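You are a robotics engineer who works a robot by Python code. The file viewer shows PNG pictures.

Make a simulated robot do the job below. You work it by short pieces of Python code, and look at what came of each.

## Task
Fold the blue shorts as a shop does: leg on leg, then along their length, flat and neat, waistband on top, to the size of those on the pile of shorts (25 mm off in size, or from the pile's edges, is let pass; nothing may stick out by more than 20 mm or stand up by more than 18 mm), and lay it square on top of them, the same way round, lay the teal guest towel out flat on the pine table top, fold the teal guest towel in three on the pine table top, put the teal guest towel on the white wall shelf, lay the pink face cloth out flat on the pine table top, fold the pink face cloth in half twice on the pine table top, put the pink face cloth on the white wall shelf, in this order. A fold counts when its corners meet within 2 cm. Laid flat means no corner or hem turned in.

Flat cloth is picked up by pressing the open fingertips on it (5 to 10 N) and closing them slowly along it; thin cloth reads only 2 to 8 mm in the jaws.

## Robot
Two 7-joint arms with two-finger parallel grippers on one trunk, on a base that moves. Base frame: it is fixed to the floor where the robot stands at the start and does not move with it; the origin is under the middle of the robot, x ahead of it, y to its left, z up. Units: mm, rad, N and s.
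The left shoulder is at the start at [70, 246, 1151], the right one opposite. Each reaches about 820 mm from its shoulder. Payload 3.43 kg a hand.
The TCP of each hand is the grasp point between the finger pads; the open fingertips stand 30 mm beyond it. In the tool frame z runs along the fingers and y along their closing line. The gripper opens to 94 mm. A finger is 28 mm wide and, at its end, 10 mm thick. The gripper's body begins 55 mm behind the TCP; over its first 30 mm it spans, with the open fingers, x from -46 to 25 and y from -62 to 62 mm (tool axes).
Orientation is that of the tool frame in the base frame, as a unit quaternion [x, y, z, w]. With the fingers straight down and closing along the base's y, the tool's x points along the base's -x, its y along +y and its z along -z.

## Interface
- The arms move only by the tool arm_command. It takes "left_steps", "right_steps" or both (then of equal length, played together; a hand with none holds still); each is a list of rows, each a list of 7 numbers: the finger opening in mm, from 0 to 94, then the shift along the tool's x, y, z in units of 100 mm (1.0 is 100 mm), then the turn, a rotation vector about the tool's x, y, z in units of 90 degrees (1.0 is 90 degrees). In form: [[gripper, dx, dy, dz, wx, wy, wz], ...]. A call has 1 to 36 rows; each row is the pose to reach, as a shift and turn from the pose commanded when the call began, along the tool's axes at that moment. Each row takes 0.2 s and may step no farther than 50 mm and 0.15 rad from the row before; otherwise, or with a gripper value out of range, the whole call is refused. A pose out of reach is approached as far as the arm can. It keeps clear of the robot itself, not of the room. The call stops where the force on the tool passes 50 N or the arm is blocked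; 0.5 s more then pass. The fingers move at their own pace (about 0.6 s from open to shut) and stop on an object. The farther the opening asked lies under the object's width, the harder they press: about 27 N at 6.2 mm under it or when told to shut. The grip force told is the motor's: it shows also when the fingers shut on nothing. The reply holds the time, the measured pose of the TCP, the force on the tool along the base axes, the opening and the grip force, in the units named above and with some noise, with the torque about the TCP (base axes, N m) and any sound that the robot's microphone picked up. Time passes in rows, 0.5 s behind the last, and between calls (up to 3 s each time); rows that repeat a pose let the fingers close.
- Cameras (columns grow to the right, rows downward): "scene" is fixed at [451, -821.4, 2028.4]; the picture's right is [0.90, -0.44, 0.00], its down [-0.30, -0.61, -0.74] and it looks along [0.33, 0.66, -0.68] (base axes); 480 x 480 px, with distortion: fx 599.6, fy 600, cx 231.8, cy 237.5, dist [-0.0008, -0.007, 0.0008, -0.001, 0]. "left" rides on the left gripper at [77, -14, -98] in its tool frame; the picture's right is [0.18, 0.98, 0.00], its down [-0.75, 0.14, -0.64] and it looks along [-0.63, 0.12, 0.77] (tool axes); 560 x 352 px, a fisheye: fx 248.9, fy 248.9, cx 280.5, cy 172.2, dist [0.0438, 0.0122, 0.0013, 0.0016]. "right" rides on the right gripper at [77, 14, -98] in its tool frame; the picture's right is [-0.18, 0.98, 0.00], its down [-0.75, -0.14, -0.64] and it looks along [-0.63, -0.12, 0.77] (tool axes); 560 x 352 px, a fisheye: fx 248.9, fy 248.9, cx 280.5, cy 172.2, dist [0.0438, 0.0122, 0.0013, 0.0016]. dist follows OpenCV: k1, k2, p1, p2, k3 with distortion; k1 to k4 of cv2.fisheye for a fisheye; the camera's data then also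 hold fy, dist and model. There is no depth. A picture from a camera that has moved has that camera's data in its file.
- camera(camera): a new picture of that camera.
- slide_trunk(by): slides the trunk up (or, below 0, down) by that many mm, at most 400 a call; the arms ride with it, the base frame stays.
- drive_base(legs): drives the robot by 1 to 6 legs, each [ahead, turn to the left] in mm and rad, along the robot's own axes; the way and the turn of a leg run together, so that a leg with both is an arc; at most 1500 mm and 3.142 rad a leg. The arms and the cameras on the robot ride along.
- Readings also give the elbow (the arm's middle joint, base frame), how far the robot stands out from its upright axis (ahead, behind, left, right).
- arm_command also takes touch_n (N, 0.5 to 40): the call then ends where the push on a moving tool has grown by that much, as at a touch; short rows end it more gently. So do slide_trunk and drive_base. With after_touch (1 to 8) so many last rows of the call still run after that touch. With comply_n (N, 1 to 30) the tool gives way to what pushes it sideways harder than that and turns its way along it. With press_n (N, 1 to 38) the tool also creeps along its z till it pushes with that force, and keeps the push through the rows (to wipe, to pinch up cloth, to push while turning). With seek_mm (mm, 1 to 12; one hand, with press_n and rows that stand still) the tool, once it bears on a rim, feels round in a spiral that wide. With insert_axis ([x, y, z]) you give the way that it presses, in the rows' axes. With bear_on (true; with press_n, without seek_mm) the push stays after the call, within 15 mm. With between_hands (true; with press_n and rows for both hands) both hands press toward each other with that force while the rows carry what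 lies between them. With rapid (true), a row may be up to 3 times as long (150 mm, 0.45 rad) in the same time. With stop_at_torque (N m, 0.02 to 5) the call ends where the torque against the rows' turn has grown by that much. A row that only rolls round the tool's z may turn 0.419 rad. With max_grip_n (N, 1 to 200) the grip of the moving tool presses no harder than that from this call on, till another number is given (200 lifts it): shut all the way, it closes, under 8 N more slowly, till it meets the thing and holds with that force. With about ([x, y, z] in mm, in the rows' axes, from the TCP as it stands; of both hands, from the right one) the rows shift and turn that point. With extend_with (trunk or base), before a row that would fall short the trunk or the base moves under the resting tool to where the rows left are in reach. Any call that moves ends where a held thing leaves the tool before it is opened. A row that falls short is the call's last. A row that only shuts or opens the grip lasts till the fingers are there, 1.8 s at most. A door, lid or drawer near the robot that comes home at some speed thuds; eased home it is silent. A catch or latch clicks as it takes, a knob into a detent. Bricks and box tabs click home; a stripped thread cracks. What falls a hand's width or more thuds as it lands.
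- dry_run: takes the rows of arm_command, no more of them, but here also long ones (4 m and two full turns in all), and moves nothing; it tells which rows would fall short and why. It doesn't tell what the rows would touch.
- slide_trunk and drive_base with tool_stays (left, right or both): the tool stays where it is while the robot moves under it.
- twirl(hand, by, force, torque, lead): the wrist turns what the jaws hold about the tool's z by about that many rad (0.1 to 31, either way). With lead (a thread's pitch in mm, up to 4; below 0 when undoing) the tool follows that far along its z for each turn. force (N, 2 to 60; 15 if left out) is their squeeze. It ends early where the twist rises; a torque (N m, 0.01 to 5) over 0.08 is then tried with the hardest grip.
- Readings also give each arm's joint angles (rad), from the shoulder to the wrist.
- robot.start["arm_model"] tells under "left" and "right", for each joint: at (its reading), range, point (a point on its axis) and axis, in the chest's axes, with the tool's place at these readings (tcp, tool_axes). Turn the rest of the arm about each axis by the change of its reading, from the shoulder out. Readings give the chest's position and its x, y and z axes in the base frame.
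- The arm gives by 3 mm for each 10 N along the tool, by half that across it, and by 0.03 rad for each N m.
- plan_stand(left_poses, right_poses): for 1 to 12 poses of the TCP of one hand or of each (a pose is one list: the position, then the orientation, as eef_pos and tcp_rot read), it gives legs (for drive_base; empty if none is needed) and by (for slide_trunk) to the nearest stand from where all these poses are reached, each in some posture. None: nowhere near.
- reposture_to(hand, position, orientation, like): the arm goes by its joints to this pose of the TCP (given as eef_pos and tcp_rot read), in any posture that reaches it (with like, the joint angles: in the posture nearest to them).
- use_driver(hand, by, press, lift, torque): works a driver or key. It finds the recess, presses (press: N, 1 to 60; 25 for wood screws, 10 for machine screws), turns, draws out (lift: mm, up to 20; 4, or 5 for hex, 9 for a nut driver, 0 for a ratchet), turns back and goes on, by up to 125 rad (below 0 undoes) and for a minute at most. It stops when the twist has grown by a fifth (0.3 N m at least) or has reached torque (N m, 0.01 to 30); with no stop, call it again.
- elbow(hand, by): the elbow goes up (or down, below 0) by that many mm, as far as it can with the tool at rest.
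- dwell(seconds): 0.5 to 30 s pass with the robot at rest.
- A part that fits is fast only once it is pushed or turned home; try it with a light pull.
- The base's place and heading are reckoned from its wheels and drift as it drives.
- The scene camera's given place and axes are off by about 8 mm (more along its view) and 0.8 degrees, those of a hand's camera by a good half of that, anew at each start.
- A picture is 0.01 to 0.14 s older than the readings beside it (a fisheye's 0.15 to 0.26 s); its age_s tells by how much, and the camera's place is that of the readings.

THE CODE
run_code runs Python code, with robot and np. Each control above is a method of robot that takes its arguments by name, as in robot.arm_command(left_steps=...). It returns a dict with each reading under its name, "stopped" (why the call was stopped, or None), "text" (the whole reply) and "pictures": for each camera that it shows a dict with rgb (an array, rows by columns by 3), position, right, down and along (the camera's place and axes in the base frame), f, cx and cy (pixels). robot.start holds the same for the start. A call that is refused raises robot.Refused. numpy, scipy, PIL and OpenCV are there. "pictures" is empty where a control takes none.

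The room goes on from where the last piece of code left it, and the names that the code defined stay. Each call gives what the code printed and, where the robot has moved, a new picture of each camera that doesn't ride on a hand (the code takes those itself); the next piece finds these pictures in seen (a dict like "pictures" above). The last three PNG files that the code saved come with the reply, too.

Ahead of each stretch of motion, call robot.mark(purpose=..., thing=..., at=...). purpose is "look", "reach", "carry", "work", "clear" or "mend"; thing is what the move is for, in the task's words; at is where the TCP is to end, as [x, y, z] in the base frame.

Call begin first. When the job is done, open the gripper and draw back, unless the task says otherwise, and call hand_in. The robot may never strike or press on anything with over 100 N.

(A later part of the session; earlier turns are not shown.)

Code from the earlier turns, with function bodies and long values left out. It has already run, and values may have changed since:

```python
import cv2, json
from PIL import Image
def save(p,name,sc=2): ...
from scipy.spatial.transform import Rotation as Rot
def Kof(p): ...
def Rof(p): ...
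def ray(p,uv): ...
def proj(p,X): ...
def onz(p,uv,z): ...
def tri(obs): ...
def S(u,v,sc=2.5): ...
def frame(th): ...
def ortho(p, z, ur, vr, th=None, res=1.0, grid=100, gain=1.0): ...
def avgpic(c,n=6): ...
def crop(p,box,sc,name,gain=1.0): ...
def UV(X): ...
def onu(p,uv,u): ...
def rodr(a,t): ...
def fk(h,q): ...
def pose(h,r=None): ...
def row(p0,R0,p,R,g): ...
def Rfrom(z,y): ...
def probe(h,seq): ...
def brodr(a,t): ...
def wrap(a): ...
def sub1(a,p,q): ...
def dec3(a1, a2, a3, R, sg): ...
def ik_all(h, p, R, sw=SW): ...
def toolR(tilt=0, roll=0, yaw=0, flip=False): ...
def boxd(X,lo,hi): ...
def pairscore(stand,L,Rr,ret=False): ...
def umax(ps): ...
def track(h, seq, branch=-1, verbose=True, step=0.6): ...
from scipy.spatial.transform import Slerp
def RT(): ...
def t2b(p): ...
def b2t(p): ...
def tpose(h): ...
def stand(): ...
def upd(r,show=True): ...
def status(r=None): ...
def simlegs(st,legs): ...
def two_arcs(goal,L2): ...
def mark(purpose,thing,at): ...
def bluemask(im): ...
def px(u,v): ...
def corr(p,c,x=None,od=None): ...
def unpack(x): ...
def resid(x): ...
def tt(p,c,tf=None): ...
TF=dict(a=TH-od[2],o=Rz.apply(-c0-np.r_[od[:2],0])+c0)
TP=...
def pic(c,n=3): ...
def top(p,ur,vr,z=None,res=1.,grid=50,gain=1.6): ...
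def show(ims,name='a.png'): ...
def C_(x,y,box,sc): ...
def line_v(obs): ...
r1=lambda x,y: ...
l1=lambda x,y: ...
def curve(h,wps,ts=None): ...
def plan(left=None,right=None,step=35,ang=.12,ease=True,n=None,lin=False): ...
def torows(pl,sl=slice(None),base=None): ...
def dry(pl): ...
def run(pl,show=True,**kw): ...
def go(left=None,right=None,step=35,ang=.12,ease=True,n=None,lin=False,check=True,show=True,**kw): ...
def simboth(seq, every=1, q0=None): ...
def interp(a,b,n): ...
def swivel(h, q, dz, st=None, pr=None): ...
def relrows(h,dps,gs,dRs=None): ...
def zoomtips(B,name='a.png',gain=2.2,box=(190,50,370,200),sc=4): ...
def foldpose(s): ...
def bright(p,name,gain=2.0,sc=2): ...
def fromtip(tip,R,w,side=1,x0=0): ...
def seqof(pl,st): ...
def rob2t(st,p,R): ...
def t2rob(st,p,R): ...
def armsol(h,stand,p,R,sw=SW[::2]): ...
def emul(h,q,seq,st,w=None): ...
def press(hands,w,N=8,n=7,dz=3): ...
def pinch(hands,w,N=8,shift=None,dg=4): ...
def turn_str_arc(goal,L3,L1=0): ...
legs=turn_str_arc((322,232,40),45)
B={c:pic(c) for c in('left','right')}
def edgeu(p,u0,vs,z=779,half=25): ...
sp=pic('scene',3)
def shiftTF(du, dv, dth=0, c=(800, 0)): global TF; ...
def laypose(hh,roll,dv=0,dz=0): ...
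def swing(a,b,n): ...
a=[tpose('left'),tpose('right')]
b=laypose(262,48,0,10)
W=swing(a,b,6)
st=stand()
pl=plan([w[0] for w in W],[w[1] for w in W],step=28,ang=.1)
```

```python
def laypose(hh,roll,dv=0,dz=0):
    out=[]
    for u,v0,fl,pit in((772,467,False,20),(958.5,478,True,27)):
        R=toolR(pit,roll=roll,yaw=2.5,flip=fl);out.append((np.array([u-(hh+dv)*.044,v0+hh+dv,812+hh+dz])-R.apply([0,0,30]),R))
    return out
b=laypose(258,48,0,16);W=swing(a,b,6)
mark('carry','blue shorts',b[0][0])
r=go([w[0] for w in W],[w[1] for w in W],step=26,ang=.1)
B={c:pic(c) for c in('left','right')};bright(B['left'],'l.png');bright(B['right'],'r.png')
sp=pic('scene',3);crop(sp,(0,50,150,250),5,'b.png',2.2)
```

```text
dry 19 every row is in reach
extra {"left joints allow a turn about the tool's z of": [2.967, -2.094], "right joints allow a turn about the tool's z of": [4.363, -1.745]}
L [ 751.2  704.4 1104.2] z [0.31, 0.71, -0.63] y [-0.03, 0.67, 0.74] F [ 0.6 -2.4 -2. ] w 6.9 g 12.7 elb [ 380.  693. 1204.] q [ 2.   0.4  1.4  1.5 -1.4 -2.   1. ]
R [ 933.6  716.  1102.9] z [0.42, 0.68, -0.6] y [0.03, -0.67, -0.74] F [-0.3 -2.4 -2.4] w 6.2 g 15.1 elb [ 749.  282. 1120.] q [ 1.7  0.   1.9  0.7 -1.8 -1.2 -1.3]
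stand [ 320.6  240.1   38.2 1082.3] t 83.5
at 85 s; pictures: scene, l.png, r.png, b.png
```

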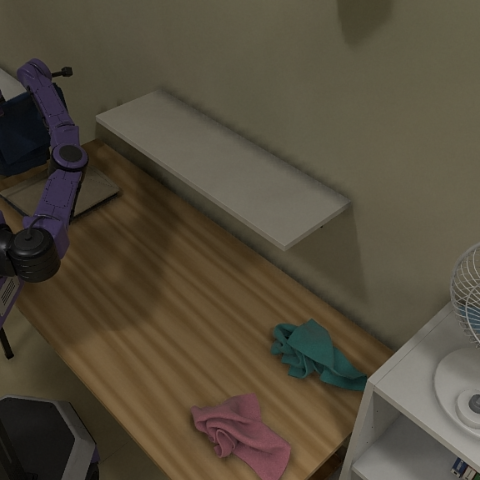

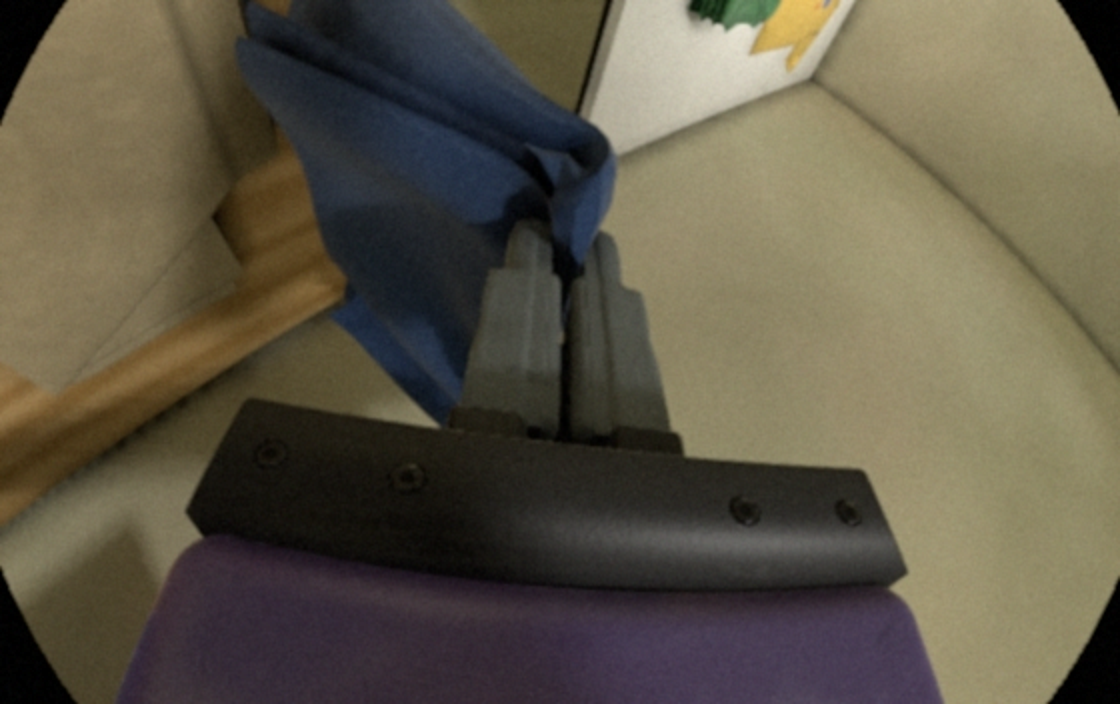

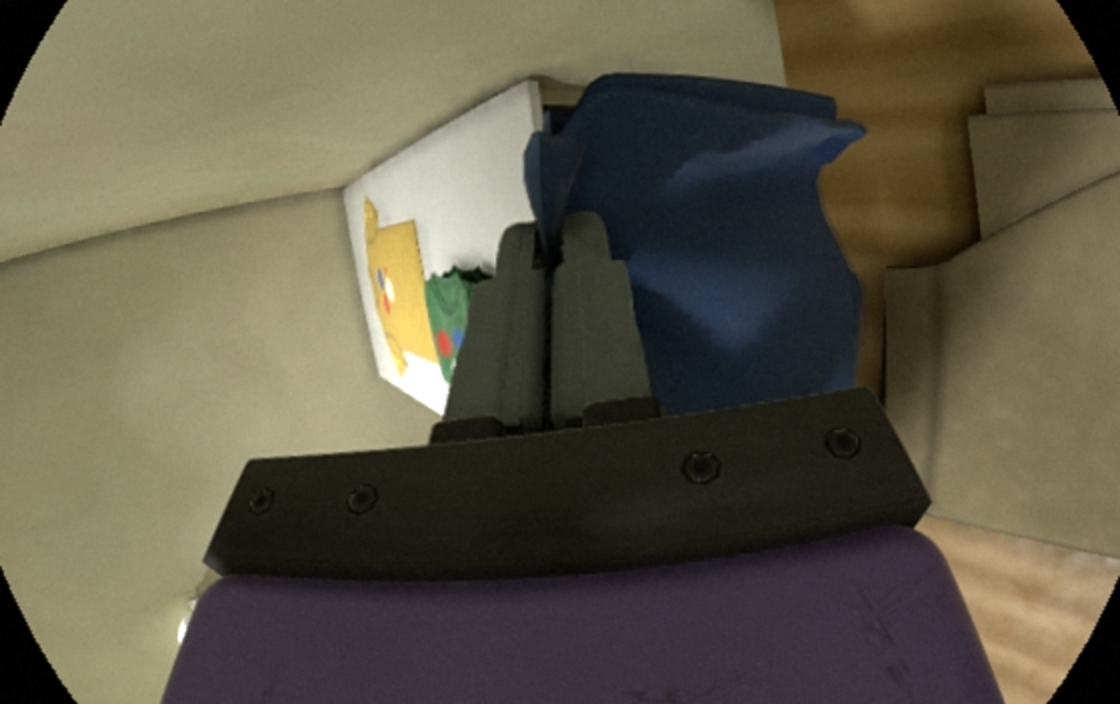

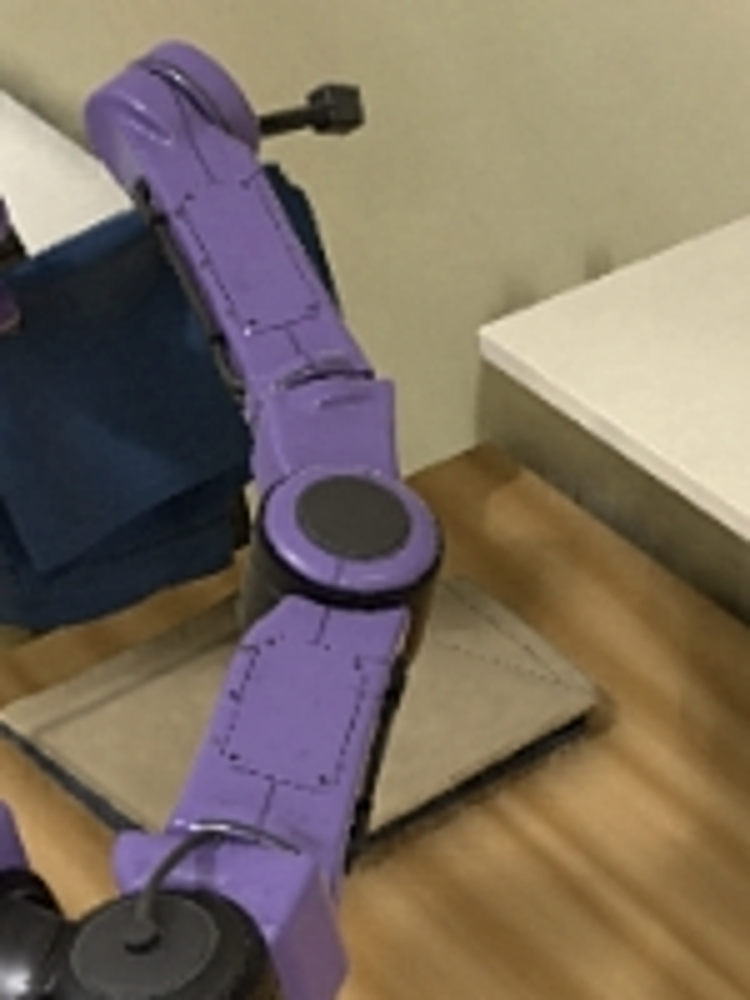

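```python
show([top(TP['S'],(680,1060),(400,780),z=802,res=.8,gain=1.9),top(B['left'],(680,1060),(400,780),z=802,res=.8,gain=2),top(B['right'],(680,1060),(400,780),z=802,res=.8,gain=2)])
def onv(p,uv,v):
    d=ray(p,uv);t=(v-p['position'][1])/d[:,1];return p['position']+d*t[:,None]
for v in (745,765): print(onv(sp,[C_(30,628,(0,50),5),C_(235,570,(0,50),5),C_(42,572,(0,50),5)],v))
print('pile waist far corner',tri([(B['right'],S(886,267,2)),(B['left'],S(235,180,2))]),'hem corner',tri([(B['right'],S(969,115,2)),(B['left'],S(240,262,2))]),'notch',tri([(B['right'],S(980,240,2)),(B['left'],S(213,216,2))]))
```

```text
[[754.9 745.  829.7]
 [902.6 745.  803.9]
 [773.3 745.  865.9]]
[[761.8 765.  815.3]
 [911.3 765.  789.2]
 [780.3 765.  851.9]]
pile waist far corner (array([903.3, 706.9, 804.7]), [np.float64(18.22331063024542), np.float64(18.223310630245383)]) hem corner (array([1009.6,  667.9,  772.8]), [np.float64(1.9346118298378976), np.float64(1.9346118298378052)]) notch (array([925.2, 661.4, 796.2]), [np.float64(1.6575263977375017), np.float64(1.6575263977375765)])
at 85 s; pictures: a.png
```

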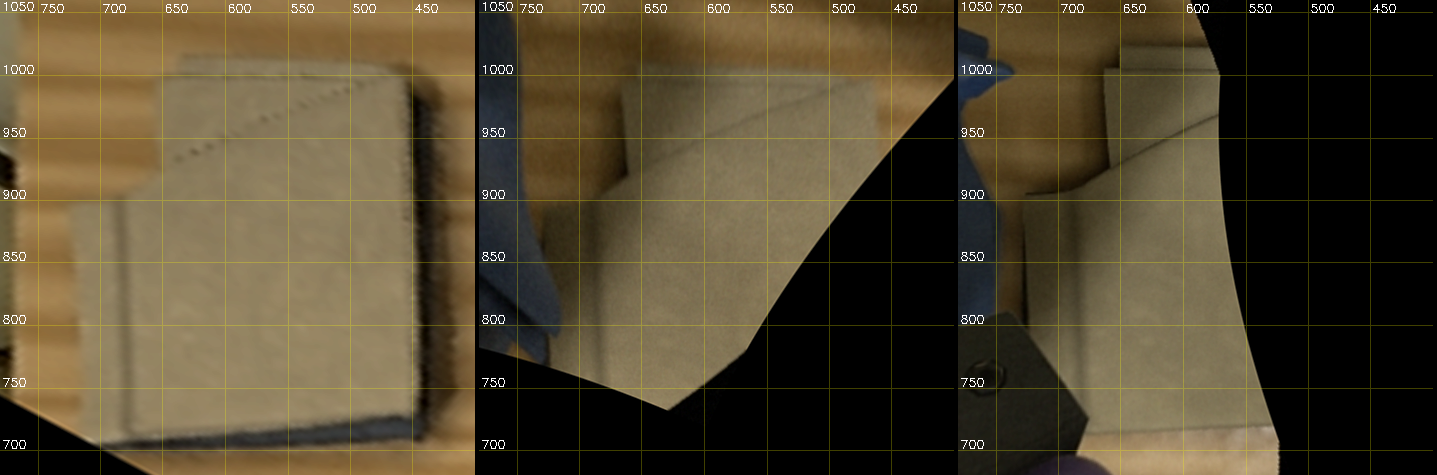

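```python
W=[laypose(258,48,-22,14),laypose(225,49,-24,4),laypose(180,50,-22),laypose(140,51,-22),laypose(100,52,-22)]
mark('carry','blue shorts',laypose(0,55)[0][0])
r=go([w[0] for w in W],[w[1] for w in W],step=17)
B={c:pic(c) for c in('left','right')};bright(B['left'],'l.png');bright(B['right'],'r.png')
sp=pic('scene',3);crop(sp,(0,100,150,250),6,'b.png',2.2)
```

```text
dry 19 every row is in reach
extra {"left joints allow a turn about the tool's z of": [2.967, -1.396], "right joints allow a turn about the tool's z of": [4.189, -3.316]}
L [759.1 522.1 930.6] z [0.31, 0.75, -0.58] y [-0.02, 0.61, 0.79] F [ 2.  -2.3 -1.1] w 6.9 g 12.3 elb [ 478.  599. 1162.] q [ 1.9 -0.1  1.2  1.6 -1.3 -2.1  1.6]
R [942.6 534.1 929. ] z [0.42, 0.72, -0.55] y [0.03, -0.61, -0.79] F [-0.1 -2.1 -0.9] w 6.2 g 14.7 elb [ 814.   65. 1017.] q [ 1.2  0.8  1.9  1.7 -2.1 -0.9 -1. ]
stand [ 320.6  240.1   38.2 1081.6] t 88.8
at 89 s; pictures: scene, l.png, r.png, b.png
```

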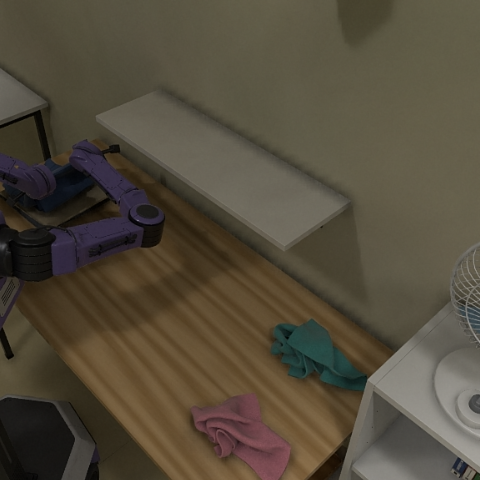

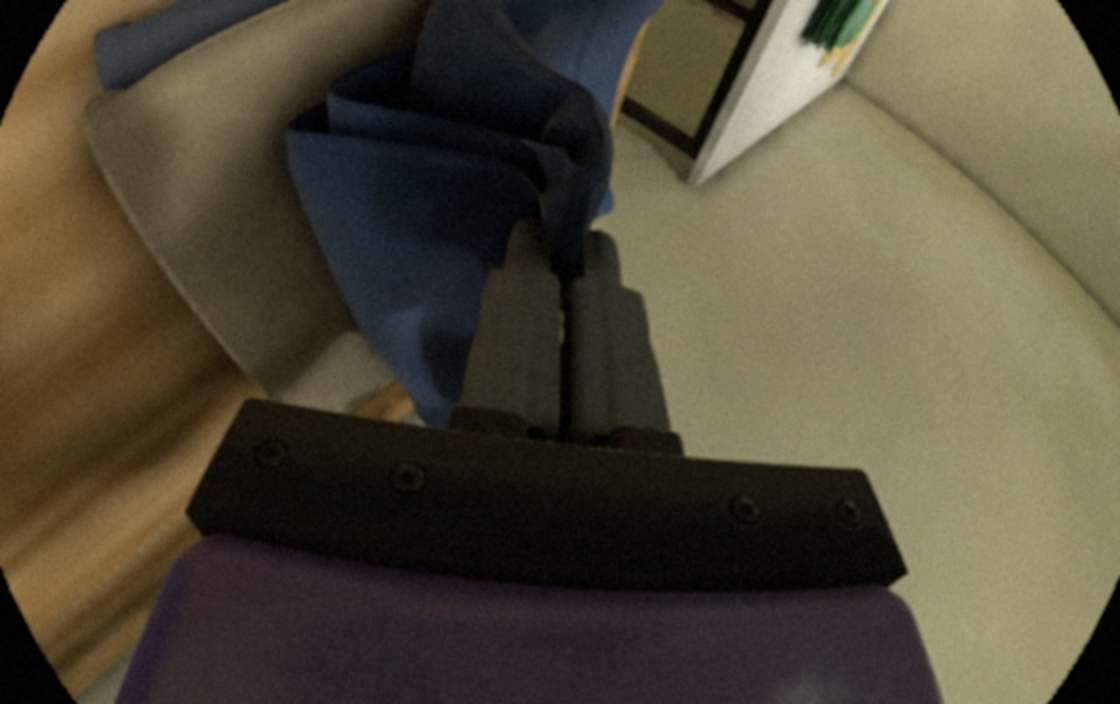

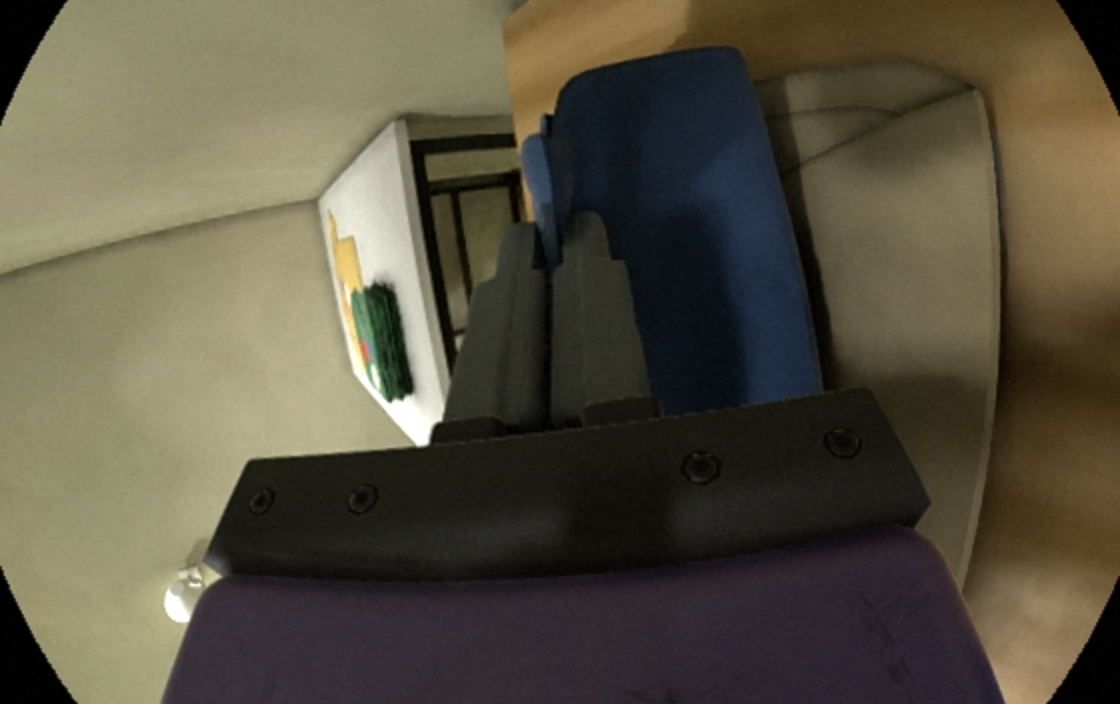

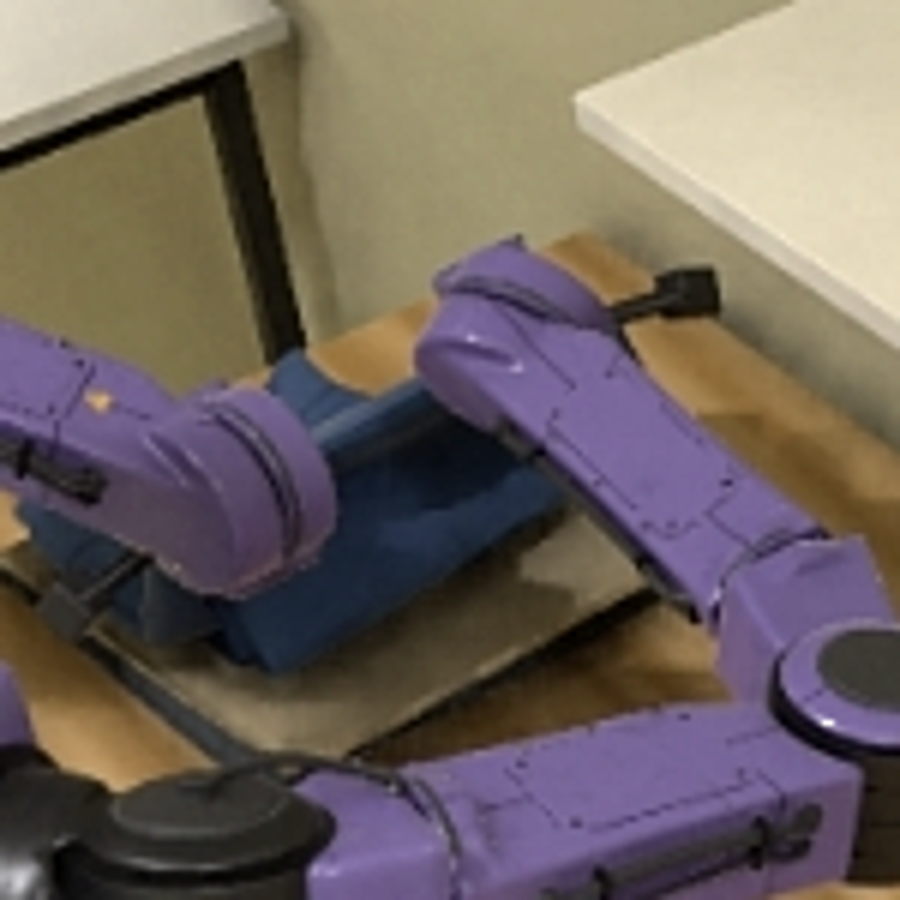

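```python
print(onz(sp,[C_(295,350,(0,100),6),C_(18,508,(0,100),6)],815))
W=[laypose(65,52,-22),laypose(35,52,-16),laypose(12,52,-8),laypose(8,52,-8)]
print(W[-1][0][0],W[-1][1][0])
r=go([w[0] for w in W],[w[1] for w in W],step=15)
B={c:pic(c) for c in('left','right')};bright(B['left'],'l.png');bright(B['right'],'r.png')
sp=pic('scene',3);crop(sp,(0,100,150,250),6,'b.png',2.2)
```

```text
[[919.1 754.2 815. ]
 [730.5 727.2 815. ]]
[762.7 444.4 837.4] [945.8 456.4 836.5]
dry 10 every row is in reach
extra {"left joints allow a turn about the tool's z of": [2.967, -1.222], "right joints allow a turn about the tool's z of": [4.363, -2.793]}
L [762.  444.5 844.7] z [0.31, 0.77, -0.55] y [-0.04, 0.59, 0.8] F [ 0.5  1.7 19.7] w 6.7 g 12.4 elb [ 510.  538. 1081.] q [ 1.6 -0.4  1.1  1.3 -1.4 -2.2  1.7]
R [943.4 457.  842.1] z [0.42, 0.73, -0.53] y [0.03, -0.6, -0.8] F [-0.7  0.   6.7] w 7.6 g 19.6 elb [793.  -5. 998.] q [ 1.   1.1  1.9  1.8 -2.4 -0.6 -1. ]
stand [ 320.6  240.2   38.2 1081.6] t 91.3
at 91 s; pictures: scene, l.png, r.png, b.png
```

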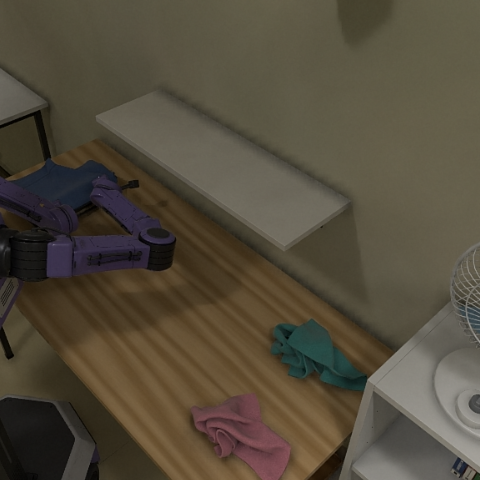

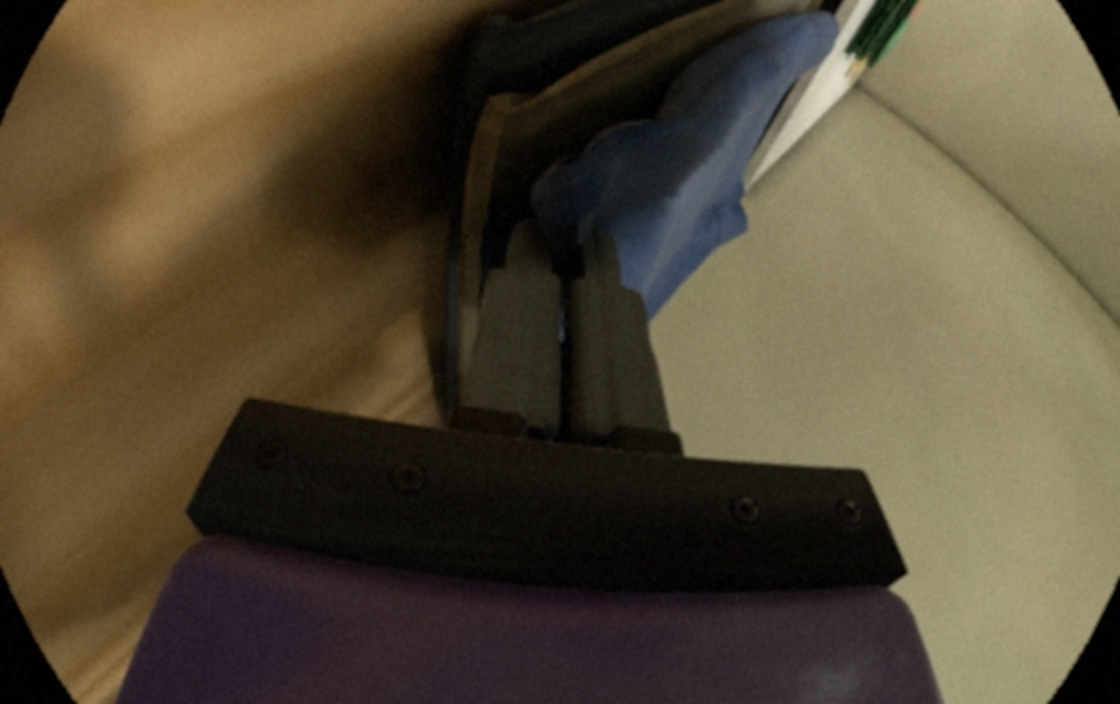

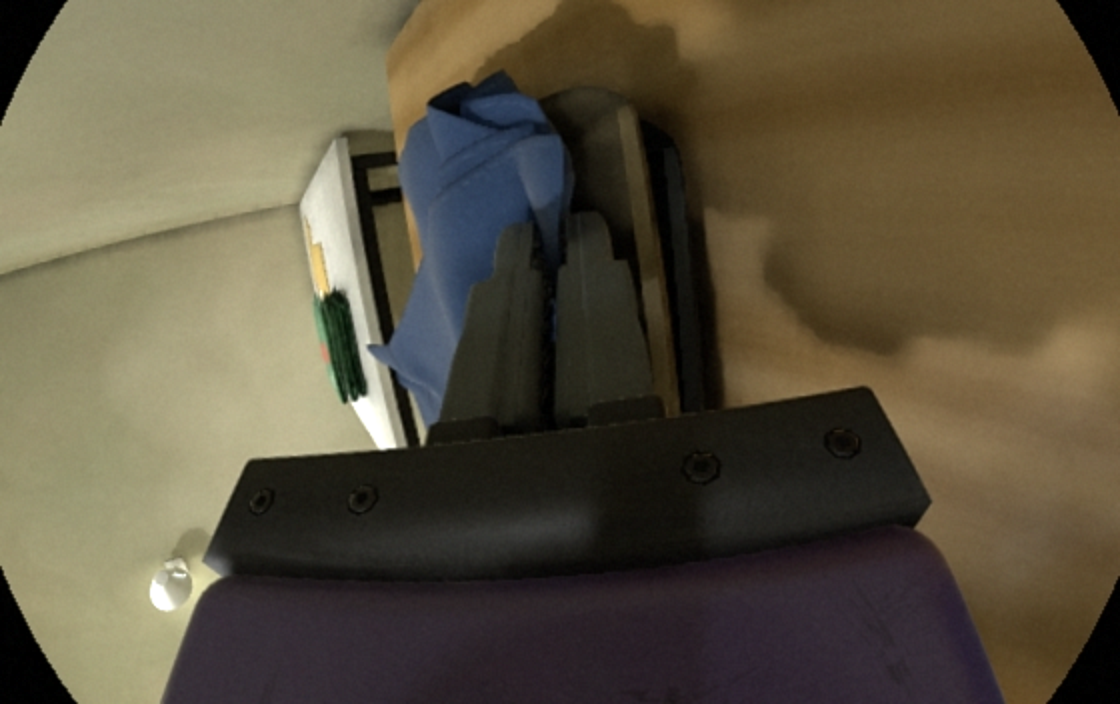

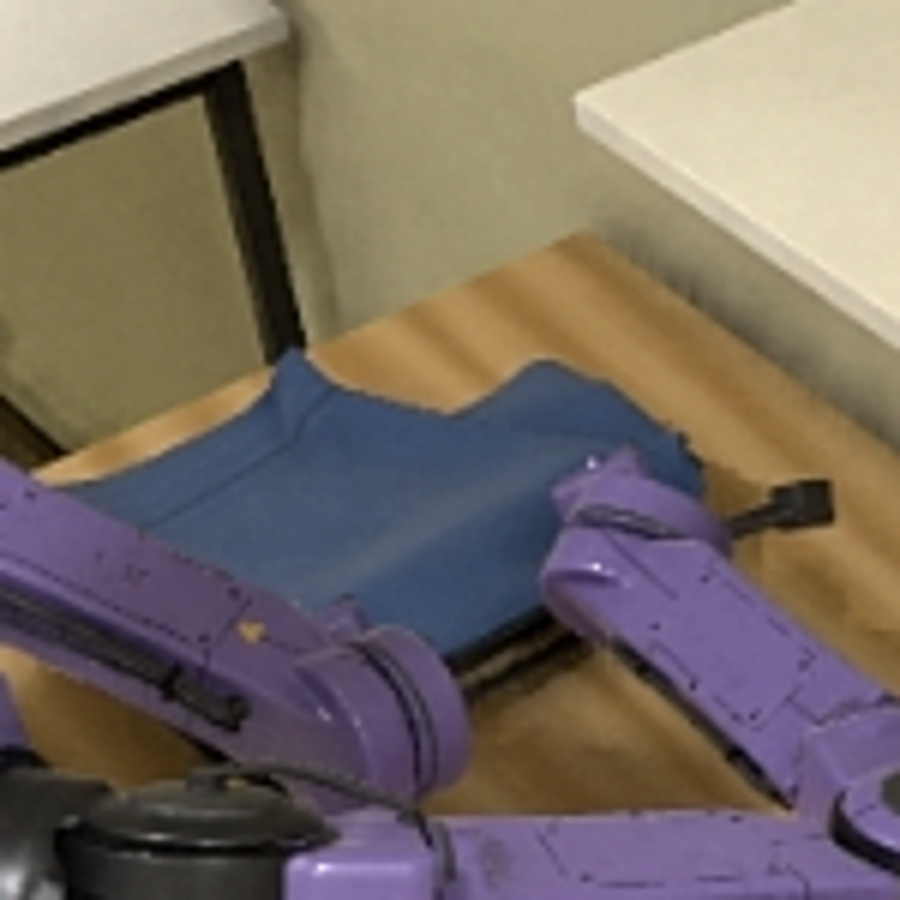

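```python
print('waist tip',tri([(B['right'],S(368,346,2)),(B['left'],S(746,229,2)),(sp,C_(295,350,(0,100),6))]))
print('hands',tri([(B['right'],S(368,346,2)),(B['left'],S(746,229,2))]))
for z in (800,805,810,815):
    print(z,'pile corner R',onz(B['right'],[S(622,108,2),S(657,400,2)],z),'L',onz(B['left'],[S(510,112,2),S(481,280,2)],z))
print('table/pile base',onz(B['right'],[S(705,390,2)],779),onz(B['left'],[S(447,300,2)],779))
show([top(TP['S'],(660,1080),(400,800),z=808,res=.7,gain=1.9),top(sp,(660,1080),(400,800),z=818,res=.7,gain=2.2)])
```

```text
waist tip (array([899.3, 717.8, 847.7]), [np.float64(2.665352819001693), np.float64(5.434117966406906), np.float64(5.577509913808034)])
hands (array([899.6, 726.9, 848.7]), [np.float64(0.5232838031104001), np.float64(0.5232838031103422)])
800 pile corner R [[1002.6  470.7  800. ]
 [ 907.9  469.   800. ]] L [[728.6 465.6 800. ]
 [798.1 463.7 800. ]]
805 pile corner R [[1001.1  465.   805. ]
 [ 911.   463.4  805. ]] L [[723.5 459.4 805. ]
 [788.1 457.7 805. ]]
810 pile corner R [[999.6 459.2 810. ]
 [914.  457.7 810. ]] L [[718.5 453.2 810. ]
 [778.2 451.6 810. ]]
815 pile corner R [[998.1 453.5 815. ]
 [917.1 452.1 815. ]] L [[713.4 447.  815. ]
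 [768.2 445.5 815. ]]
table/pile base [[905.4 466.3 779. ]] [[835.7 467.6 779. ]]
at 91 s; pictures: a.png
```

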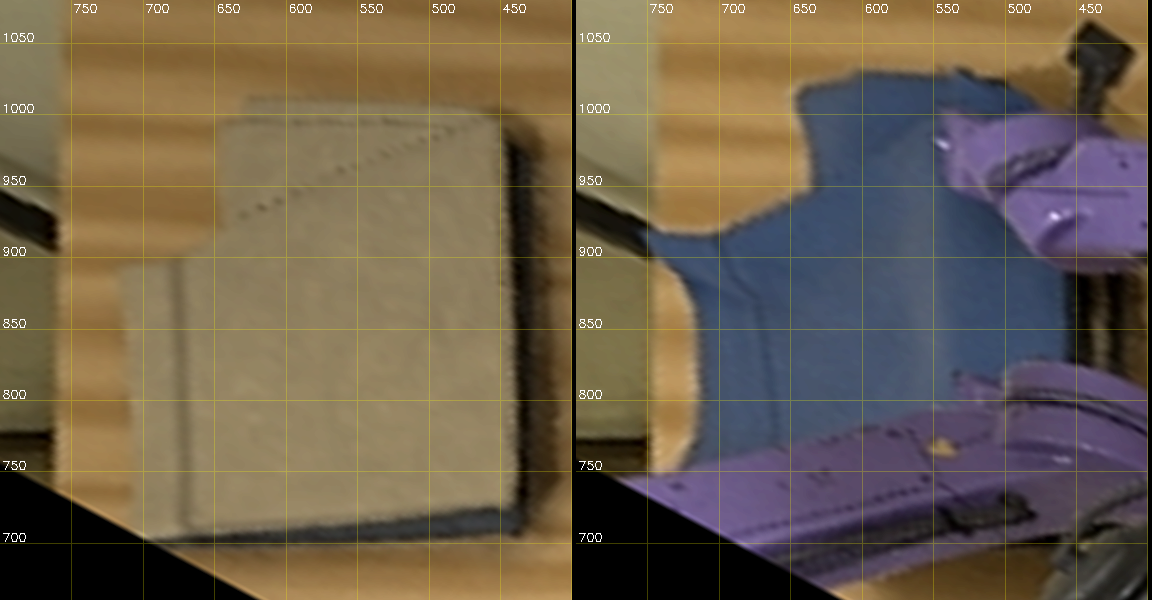

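```python
pL,RL=tpose('left');pR,RR=tpose('right')
mark('clear','blue shorts',pL+[0,-60,60])
r=go([(pL+[0,-9,5],RL,0)],[(pR+[-2,-12,7],RR,0)],n=4,check=False,show=False)
pL,RL=tpose('left');pR,RR=tpose('right')
r=go([(pL+[0,3,6],RL,24),(pL+[0,-32,14],RL,26),(pL+[-10,-45,75],toolR(15,roll=38),26)],[(pR+[0,3,6],RR,24),(pR+[0,-32,14],RR,26),(pR+[-20,-45,75],toolR(25,roll=38,flip=True),26)],step=12,ang=.08)
B={c:pic(c) for c in('left','right')};bright(B['left'],'l.png');bright(B['right'],'r.png')
sp=pic('scene',3);crop(sp,(0,100,150,250),6,'b.png',2.2)
```

```text
dry 11 every row is in reach
extra {"left joints allow a turn about the tool's z of": [2.793, -1.222], "right joints allow a turn about the tool's z of": [4.014, -1.92]}
L [753.4 390.4 917.5] z [0.25, 0.59, -0.77] y [0.0, 0.79, 0.61] F [ 0.  -1.9 -0.8] w 27.0 g 0.1 elb [ 507.  549. 1089.] q [ 1.6 -0.3  1.5  1.4 -1.2 -2.4  1.8]
R [924.5 399.7 919.5] z [0.42, 0.56, -0.72] y [-0.0, -0.79, -0.62] F [ 0.2 -1.6 -1.3] w 24.4 g 0.1 elb [ 790.  -37. 1046.] q [ 1.2  1.2  1.9  2.1 -1.8 -1.1 -1. ]
stand [ 320.6  240.1   38.2 1079.2] t 96.5
at 96 s; pictures: scene, l.png, r.png, b.png
```

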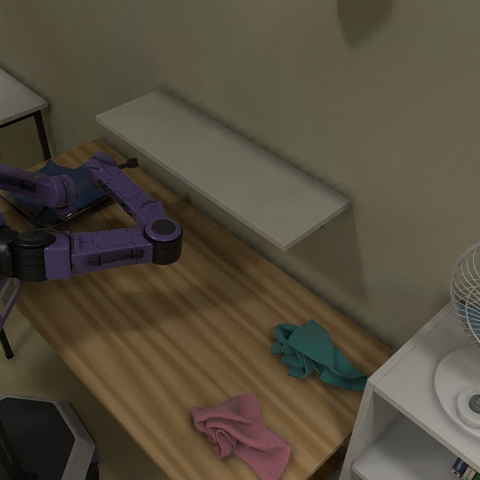

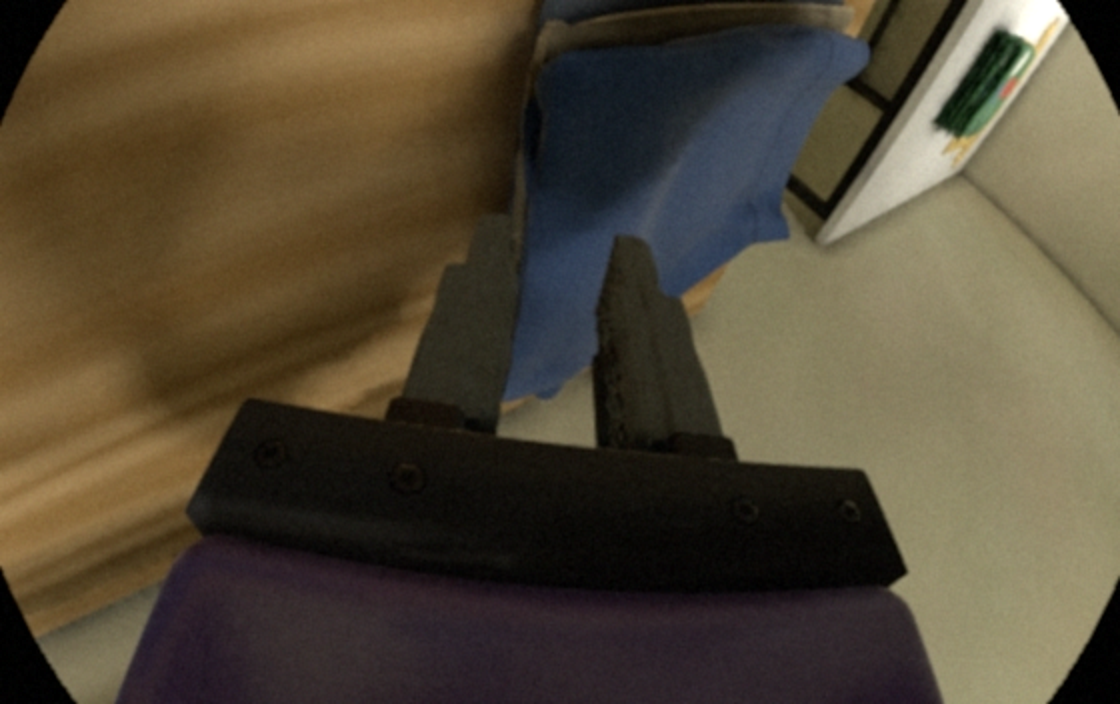

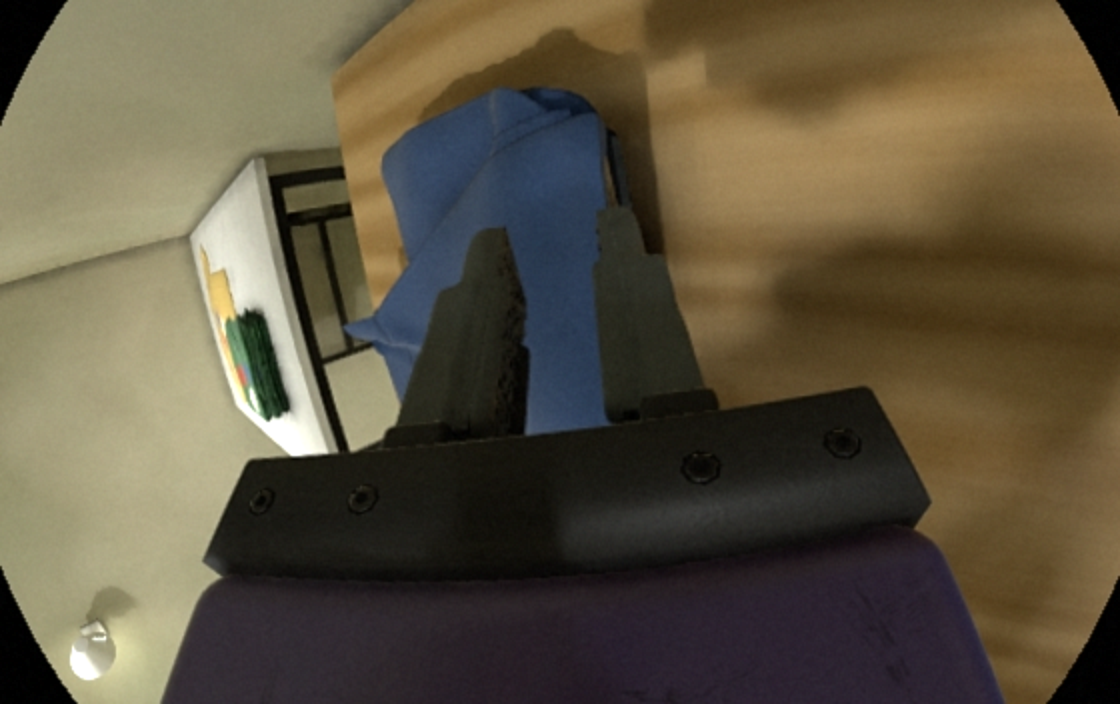

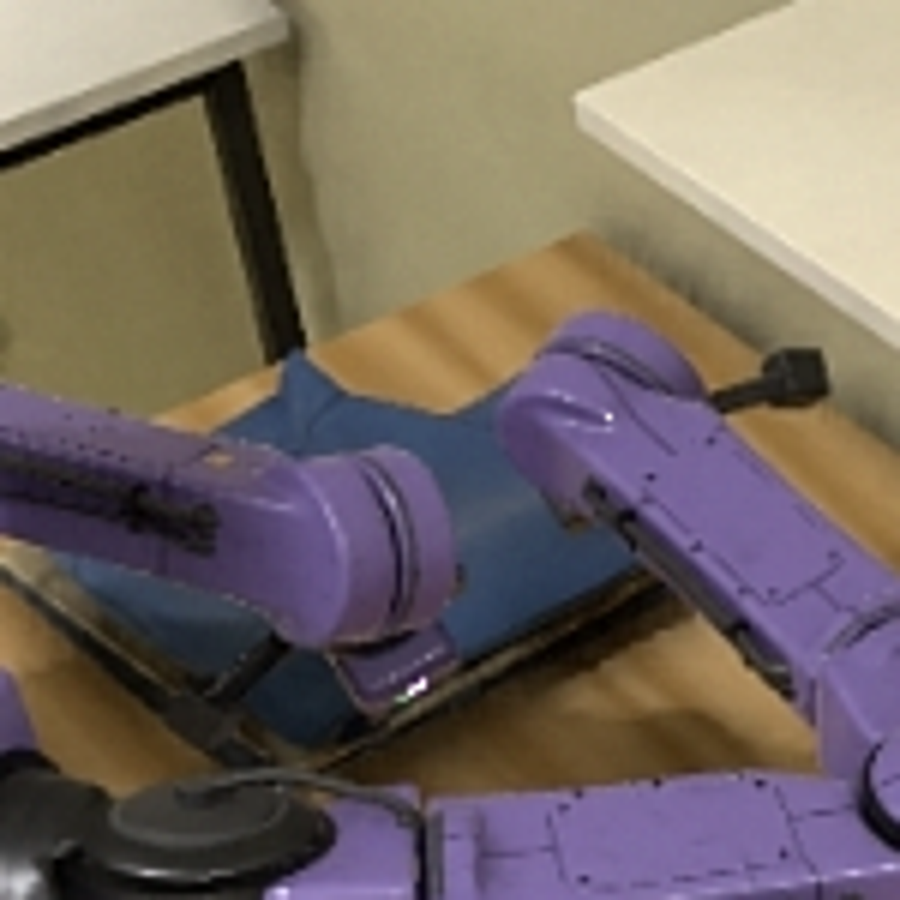

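```python
V0={'l':pic('left',12),'r':pic('right',12)}
mark('reach','blue shorts',(740,660,1020))
r=go([((735,510,1030),toolR(0),94)],show=False)
V0['l1']=pic('left',16)
r=go([((735,660,1020),toolR(0),94)])
V0['l2']=pic('left',16);V0['r2']=pic('right',12);V0['s']=pic('scene',10)
bright(V0['l1'],'l.png');bright(V0['l2'],'r.png')
show([top(V0[k],(660,1080),(400,800),z=822,res=.8,gain=2.2) for k in('l1','l2','s')])
```

```text
dry 8 every row is in reach
dry 6 every row is in reach
extra {"left joints allow a turn about the tool's z of": [4.363, -2.967]}
L [ 734.8  660.3 1020.7] z [0.0, 0.0, -1.0] y [-0.0, 1.0, 0.0] F [-0.2 -0.  -0.5] w 93.9 g 0.1 elb [ 416.  696. 1110.] q [ 1.6  0.3  1.9  1.2 -0.7 -2.4  1.1]
R [924.6 399.6 919.4] z [0.42, 0.56, -0.72] y [-0.0, -0.79, -0.62] F [ 0.8 -1.8 -0.9] w 24.4 g 0.1 elb [ 790.  -37. 1048.] q [ 1.2  1.2  1.9  2.1 -1.8 -1.1 -1. ]
stand [ 320.6  240.1   38.2 1081.7] t 100.4
at 100 s; pictures: scene, l.png, r.png, a.png
```

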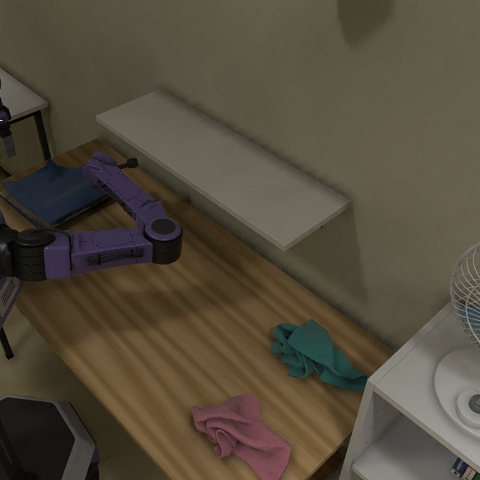

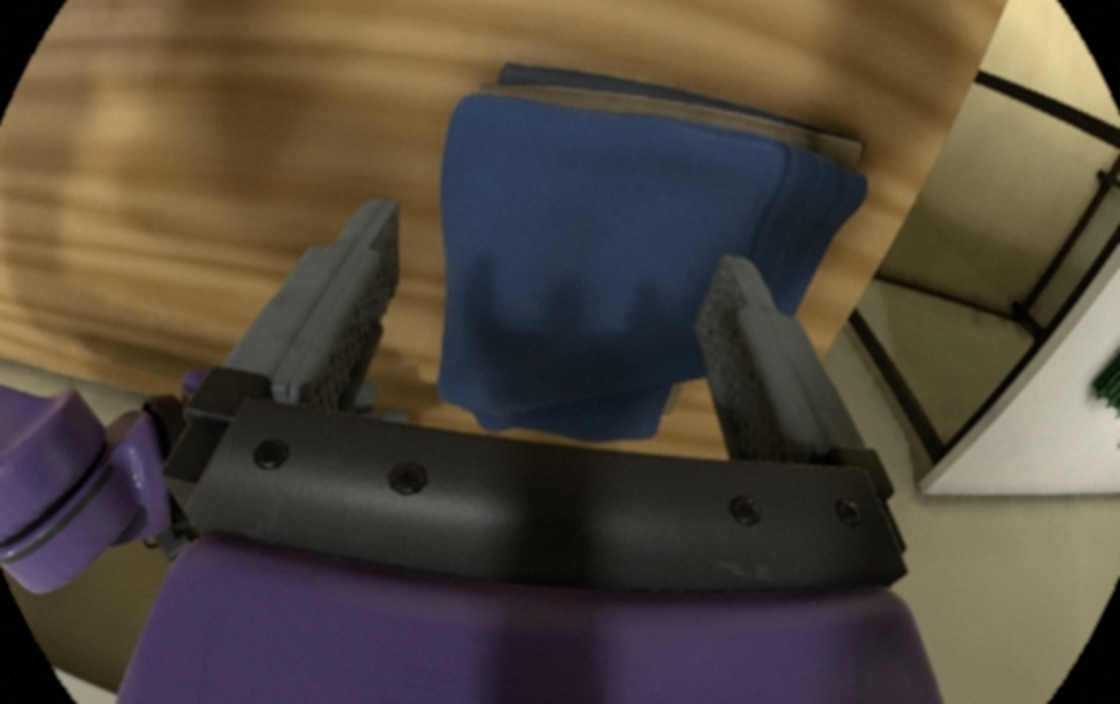

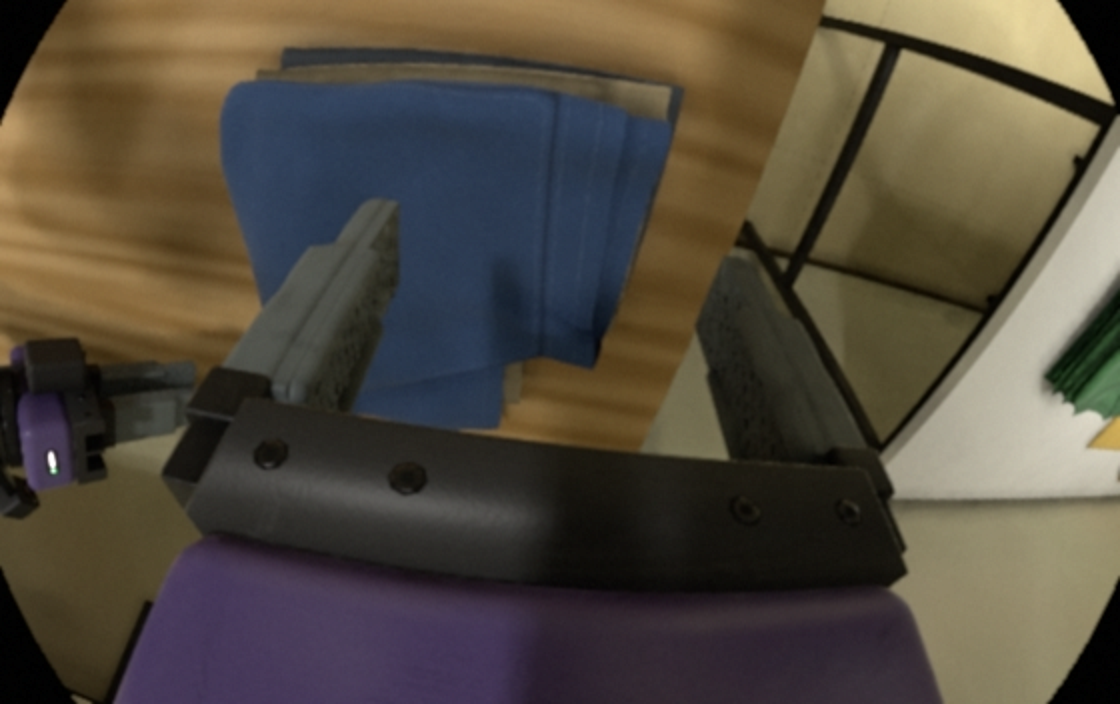

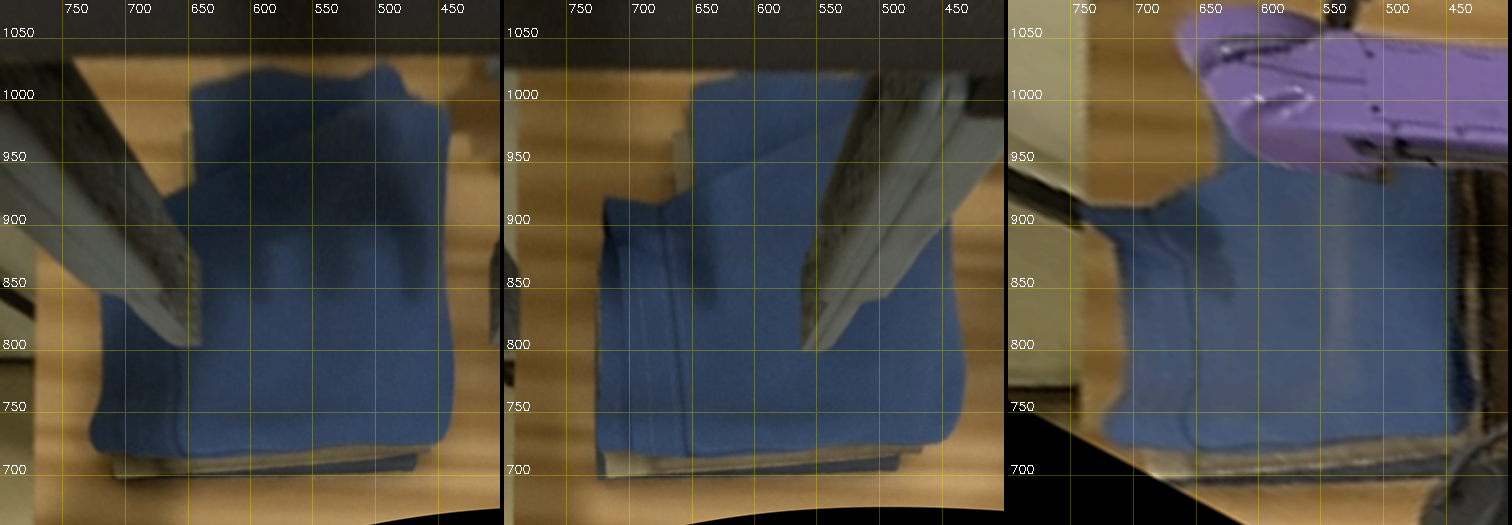

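```python
def avgf(c,n=16):
    ps=[robot.camera(camera=c)['pictures'][c] for _ in range(n)]
    p=dict(ps[-1]);p['rgb']=np.mean([q['rgb'].astype(np.float32) for q in ps],0)
    for k in ('position','right','down','along'): p[k]=np.mean([q[k] for q in ps],0)
    return tt(p,c)
def enh(p,box,sc,name=None,gain=2.,sig=12,amt=2.5):
    f=p['rgb'].astype(np.float32)[box[1]:box[3],box[0]:box[2]];f=cv2.resize(f,None,fx=sc,fy=sc,interpolation=cv2.INTER_CUBIC)
    g=np.log(f.mean(-1,keepdims=True).clip(1));d=g-cv2.GaussianBlur(g,(0,0),sig*sc/2)[...,None]
    im=np.clip(f*gain*np.exp(np.clip(amt*d,-.7,.7)),0,255).astype(np.uint8)
    if name: Image.fromarray(im).save(name)
    return im
enh(V0['l'],(240,0,450,215),5,'a.png');enh(V0['r2'],(160,30,350,230),5,'b.png');enh(V0['s'],(0,140,130,240),9,'c.png')
```

```text
at 100 s; pictures: a.png, b.png, c.png
```

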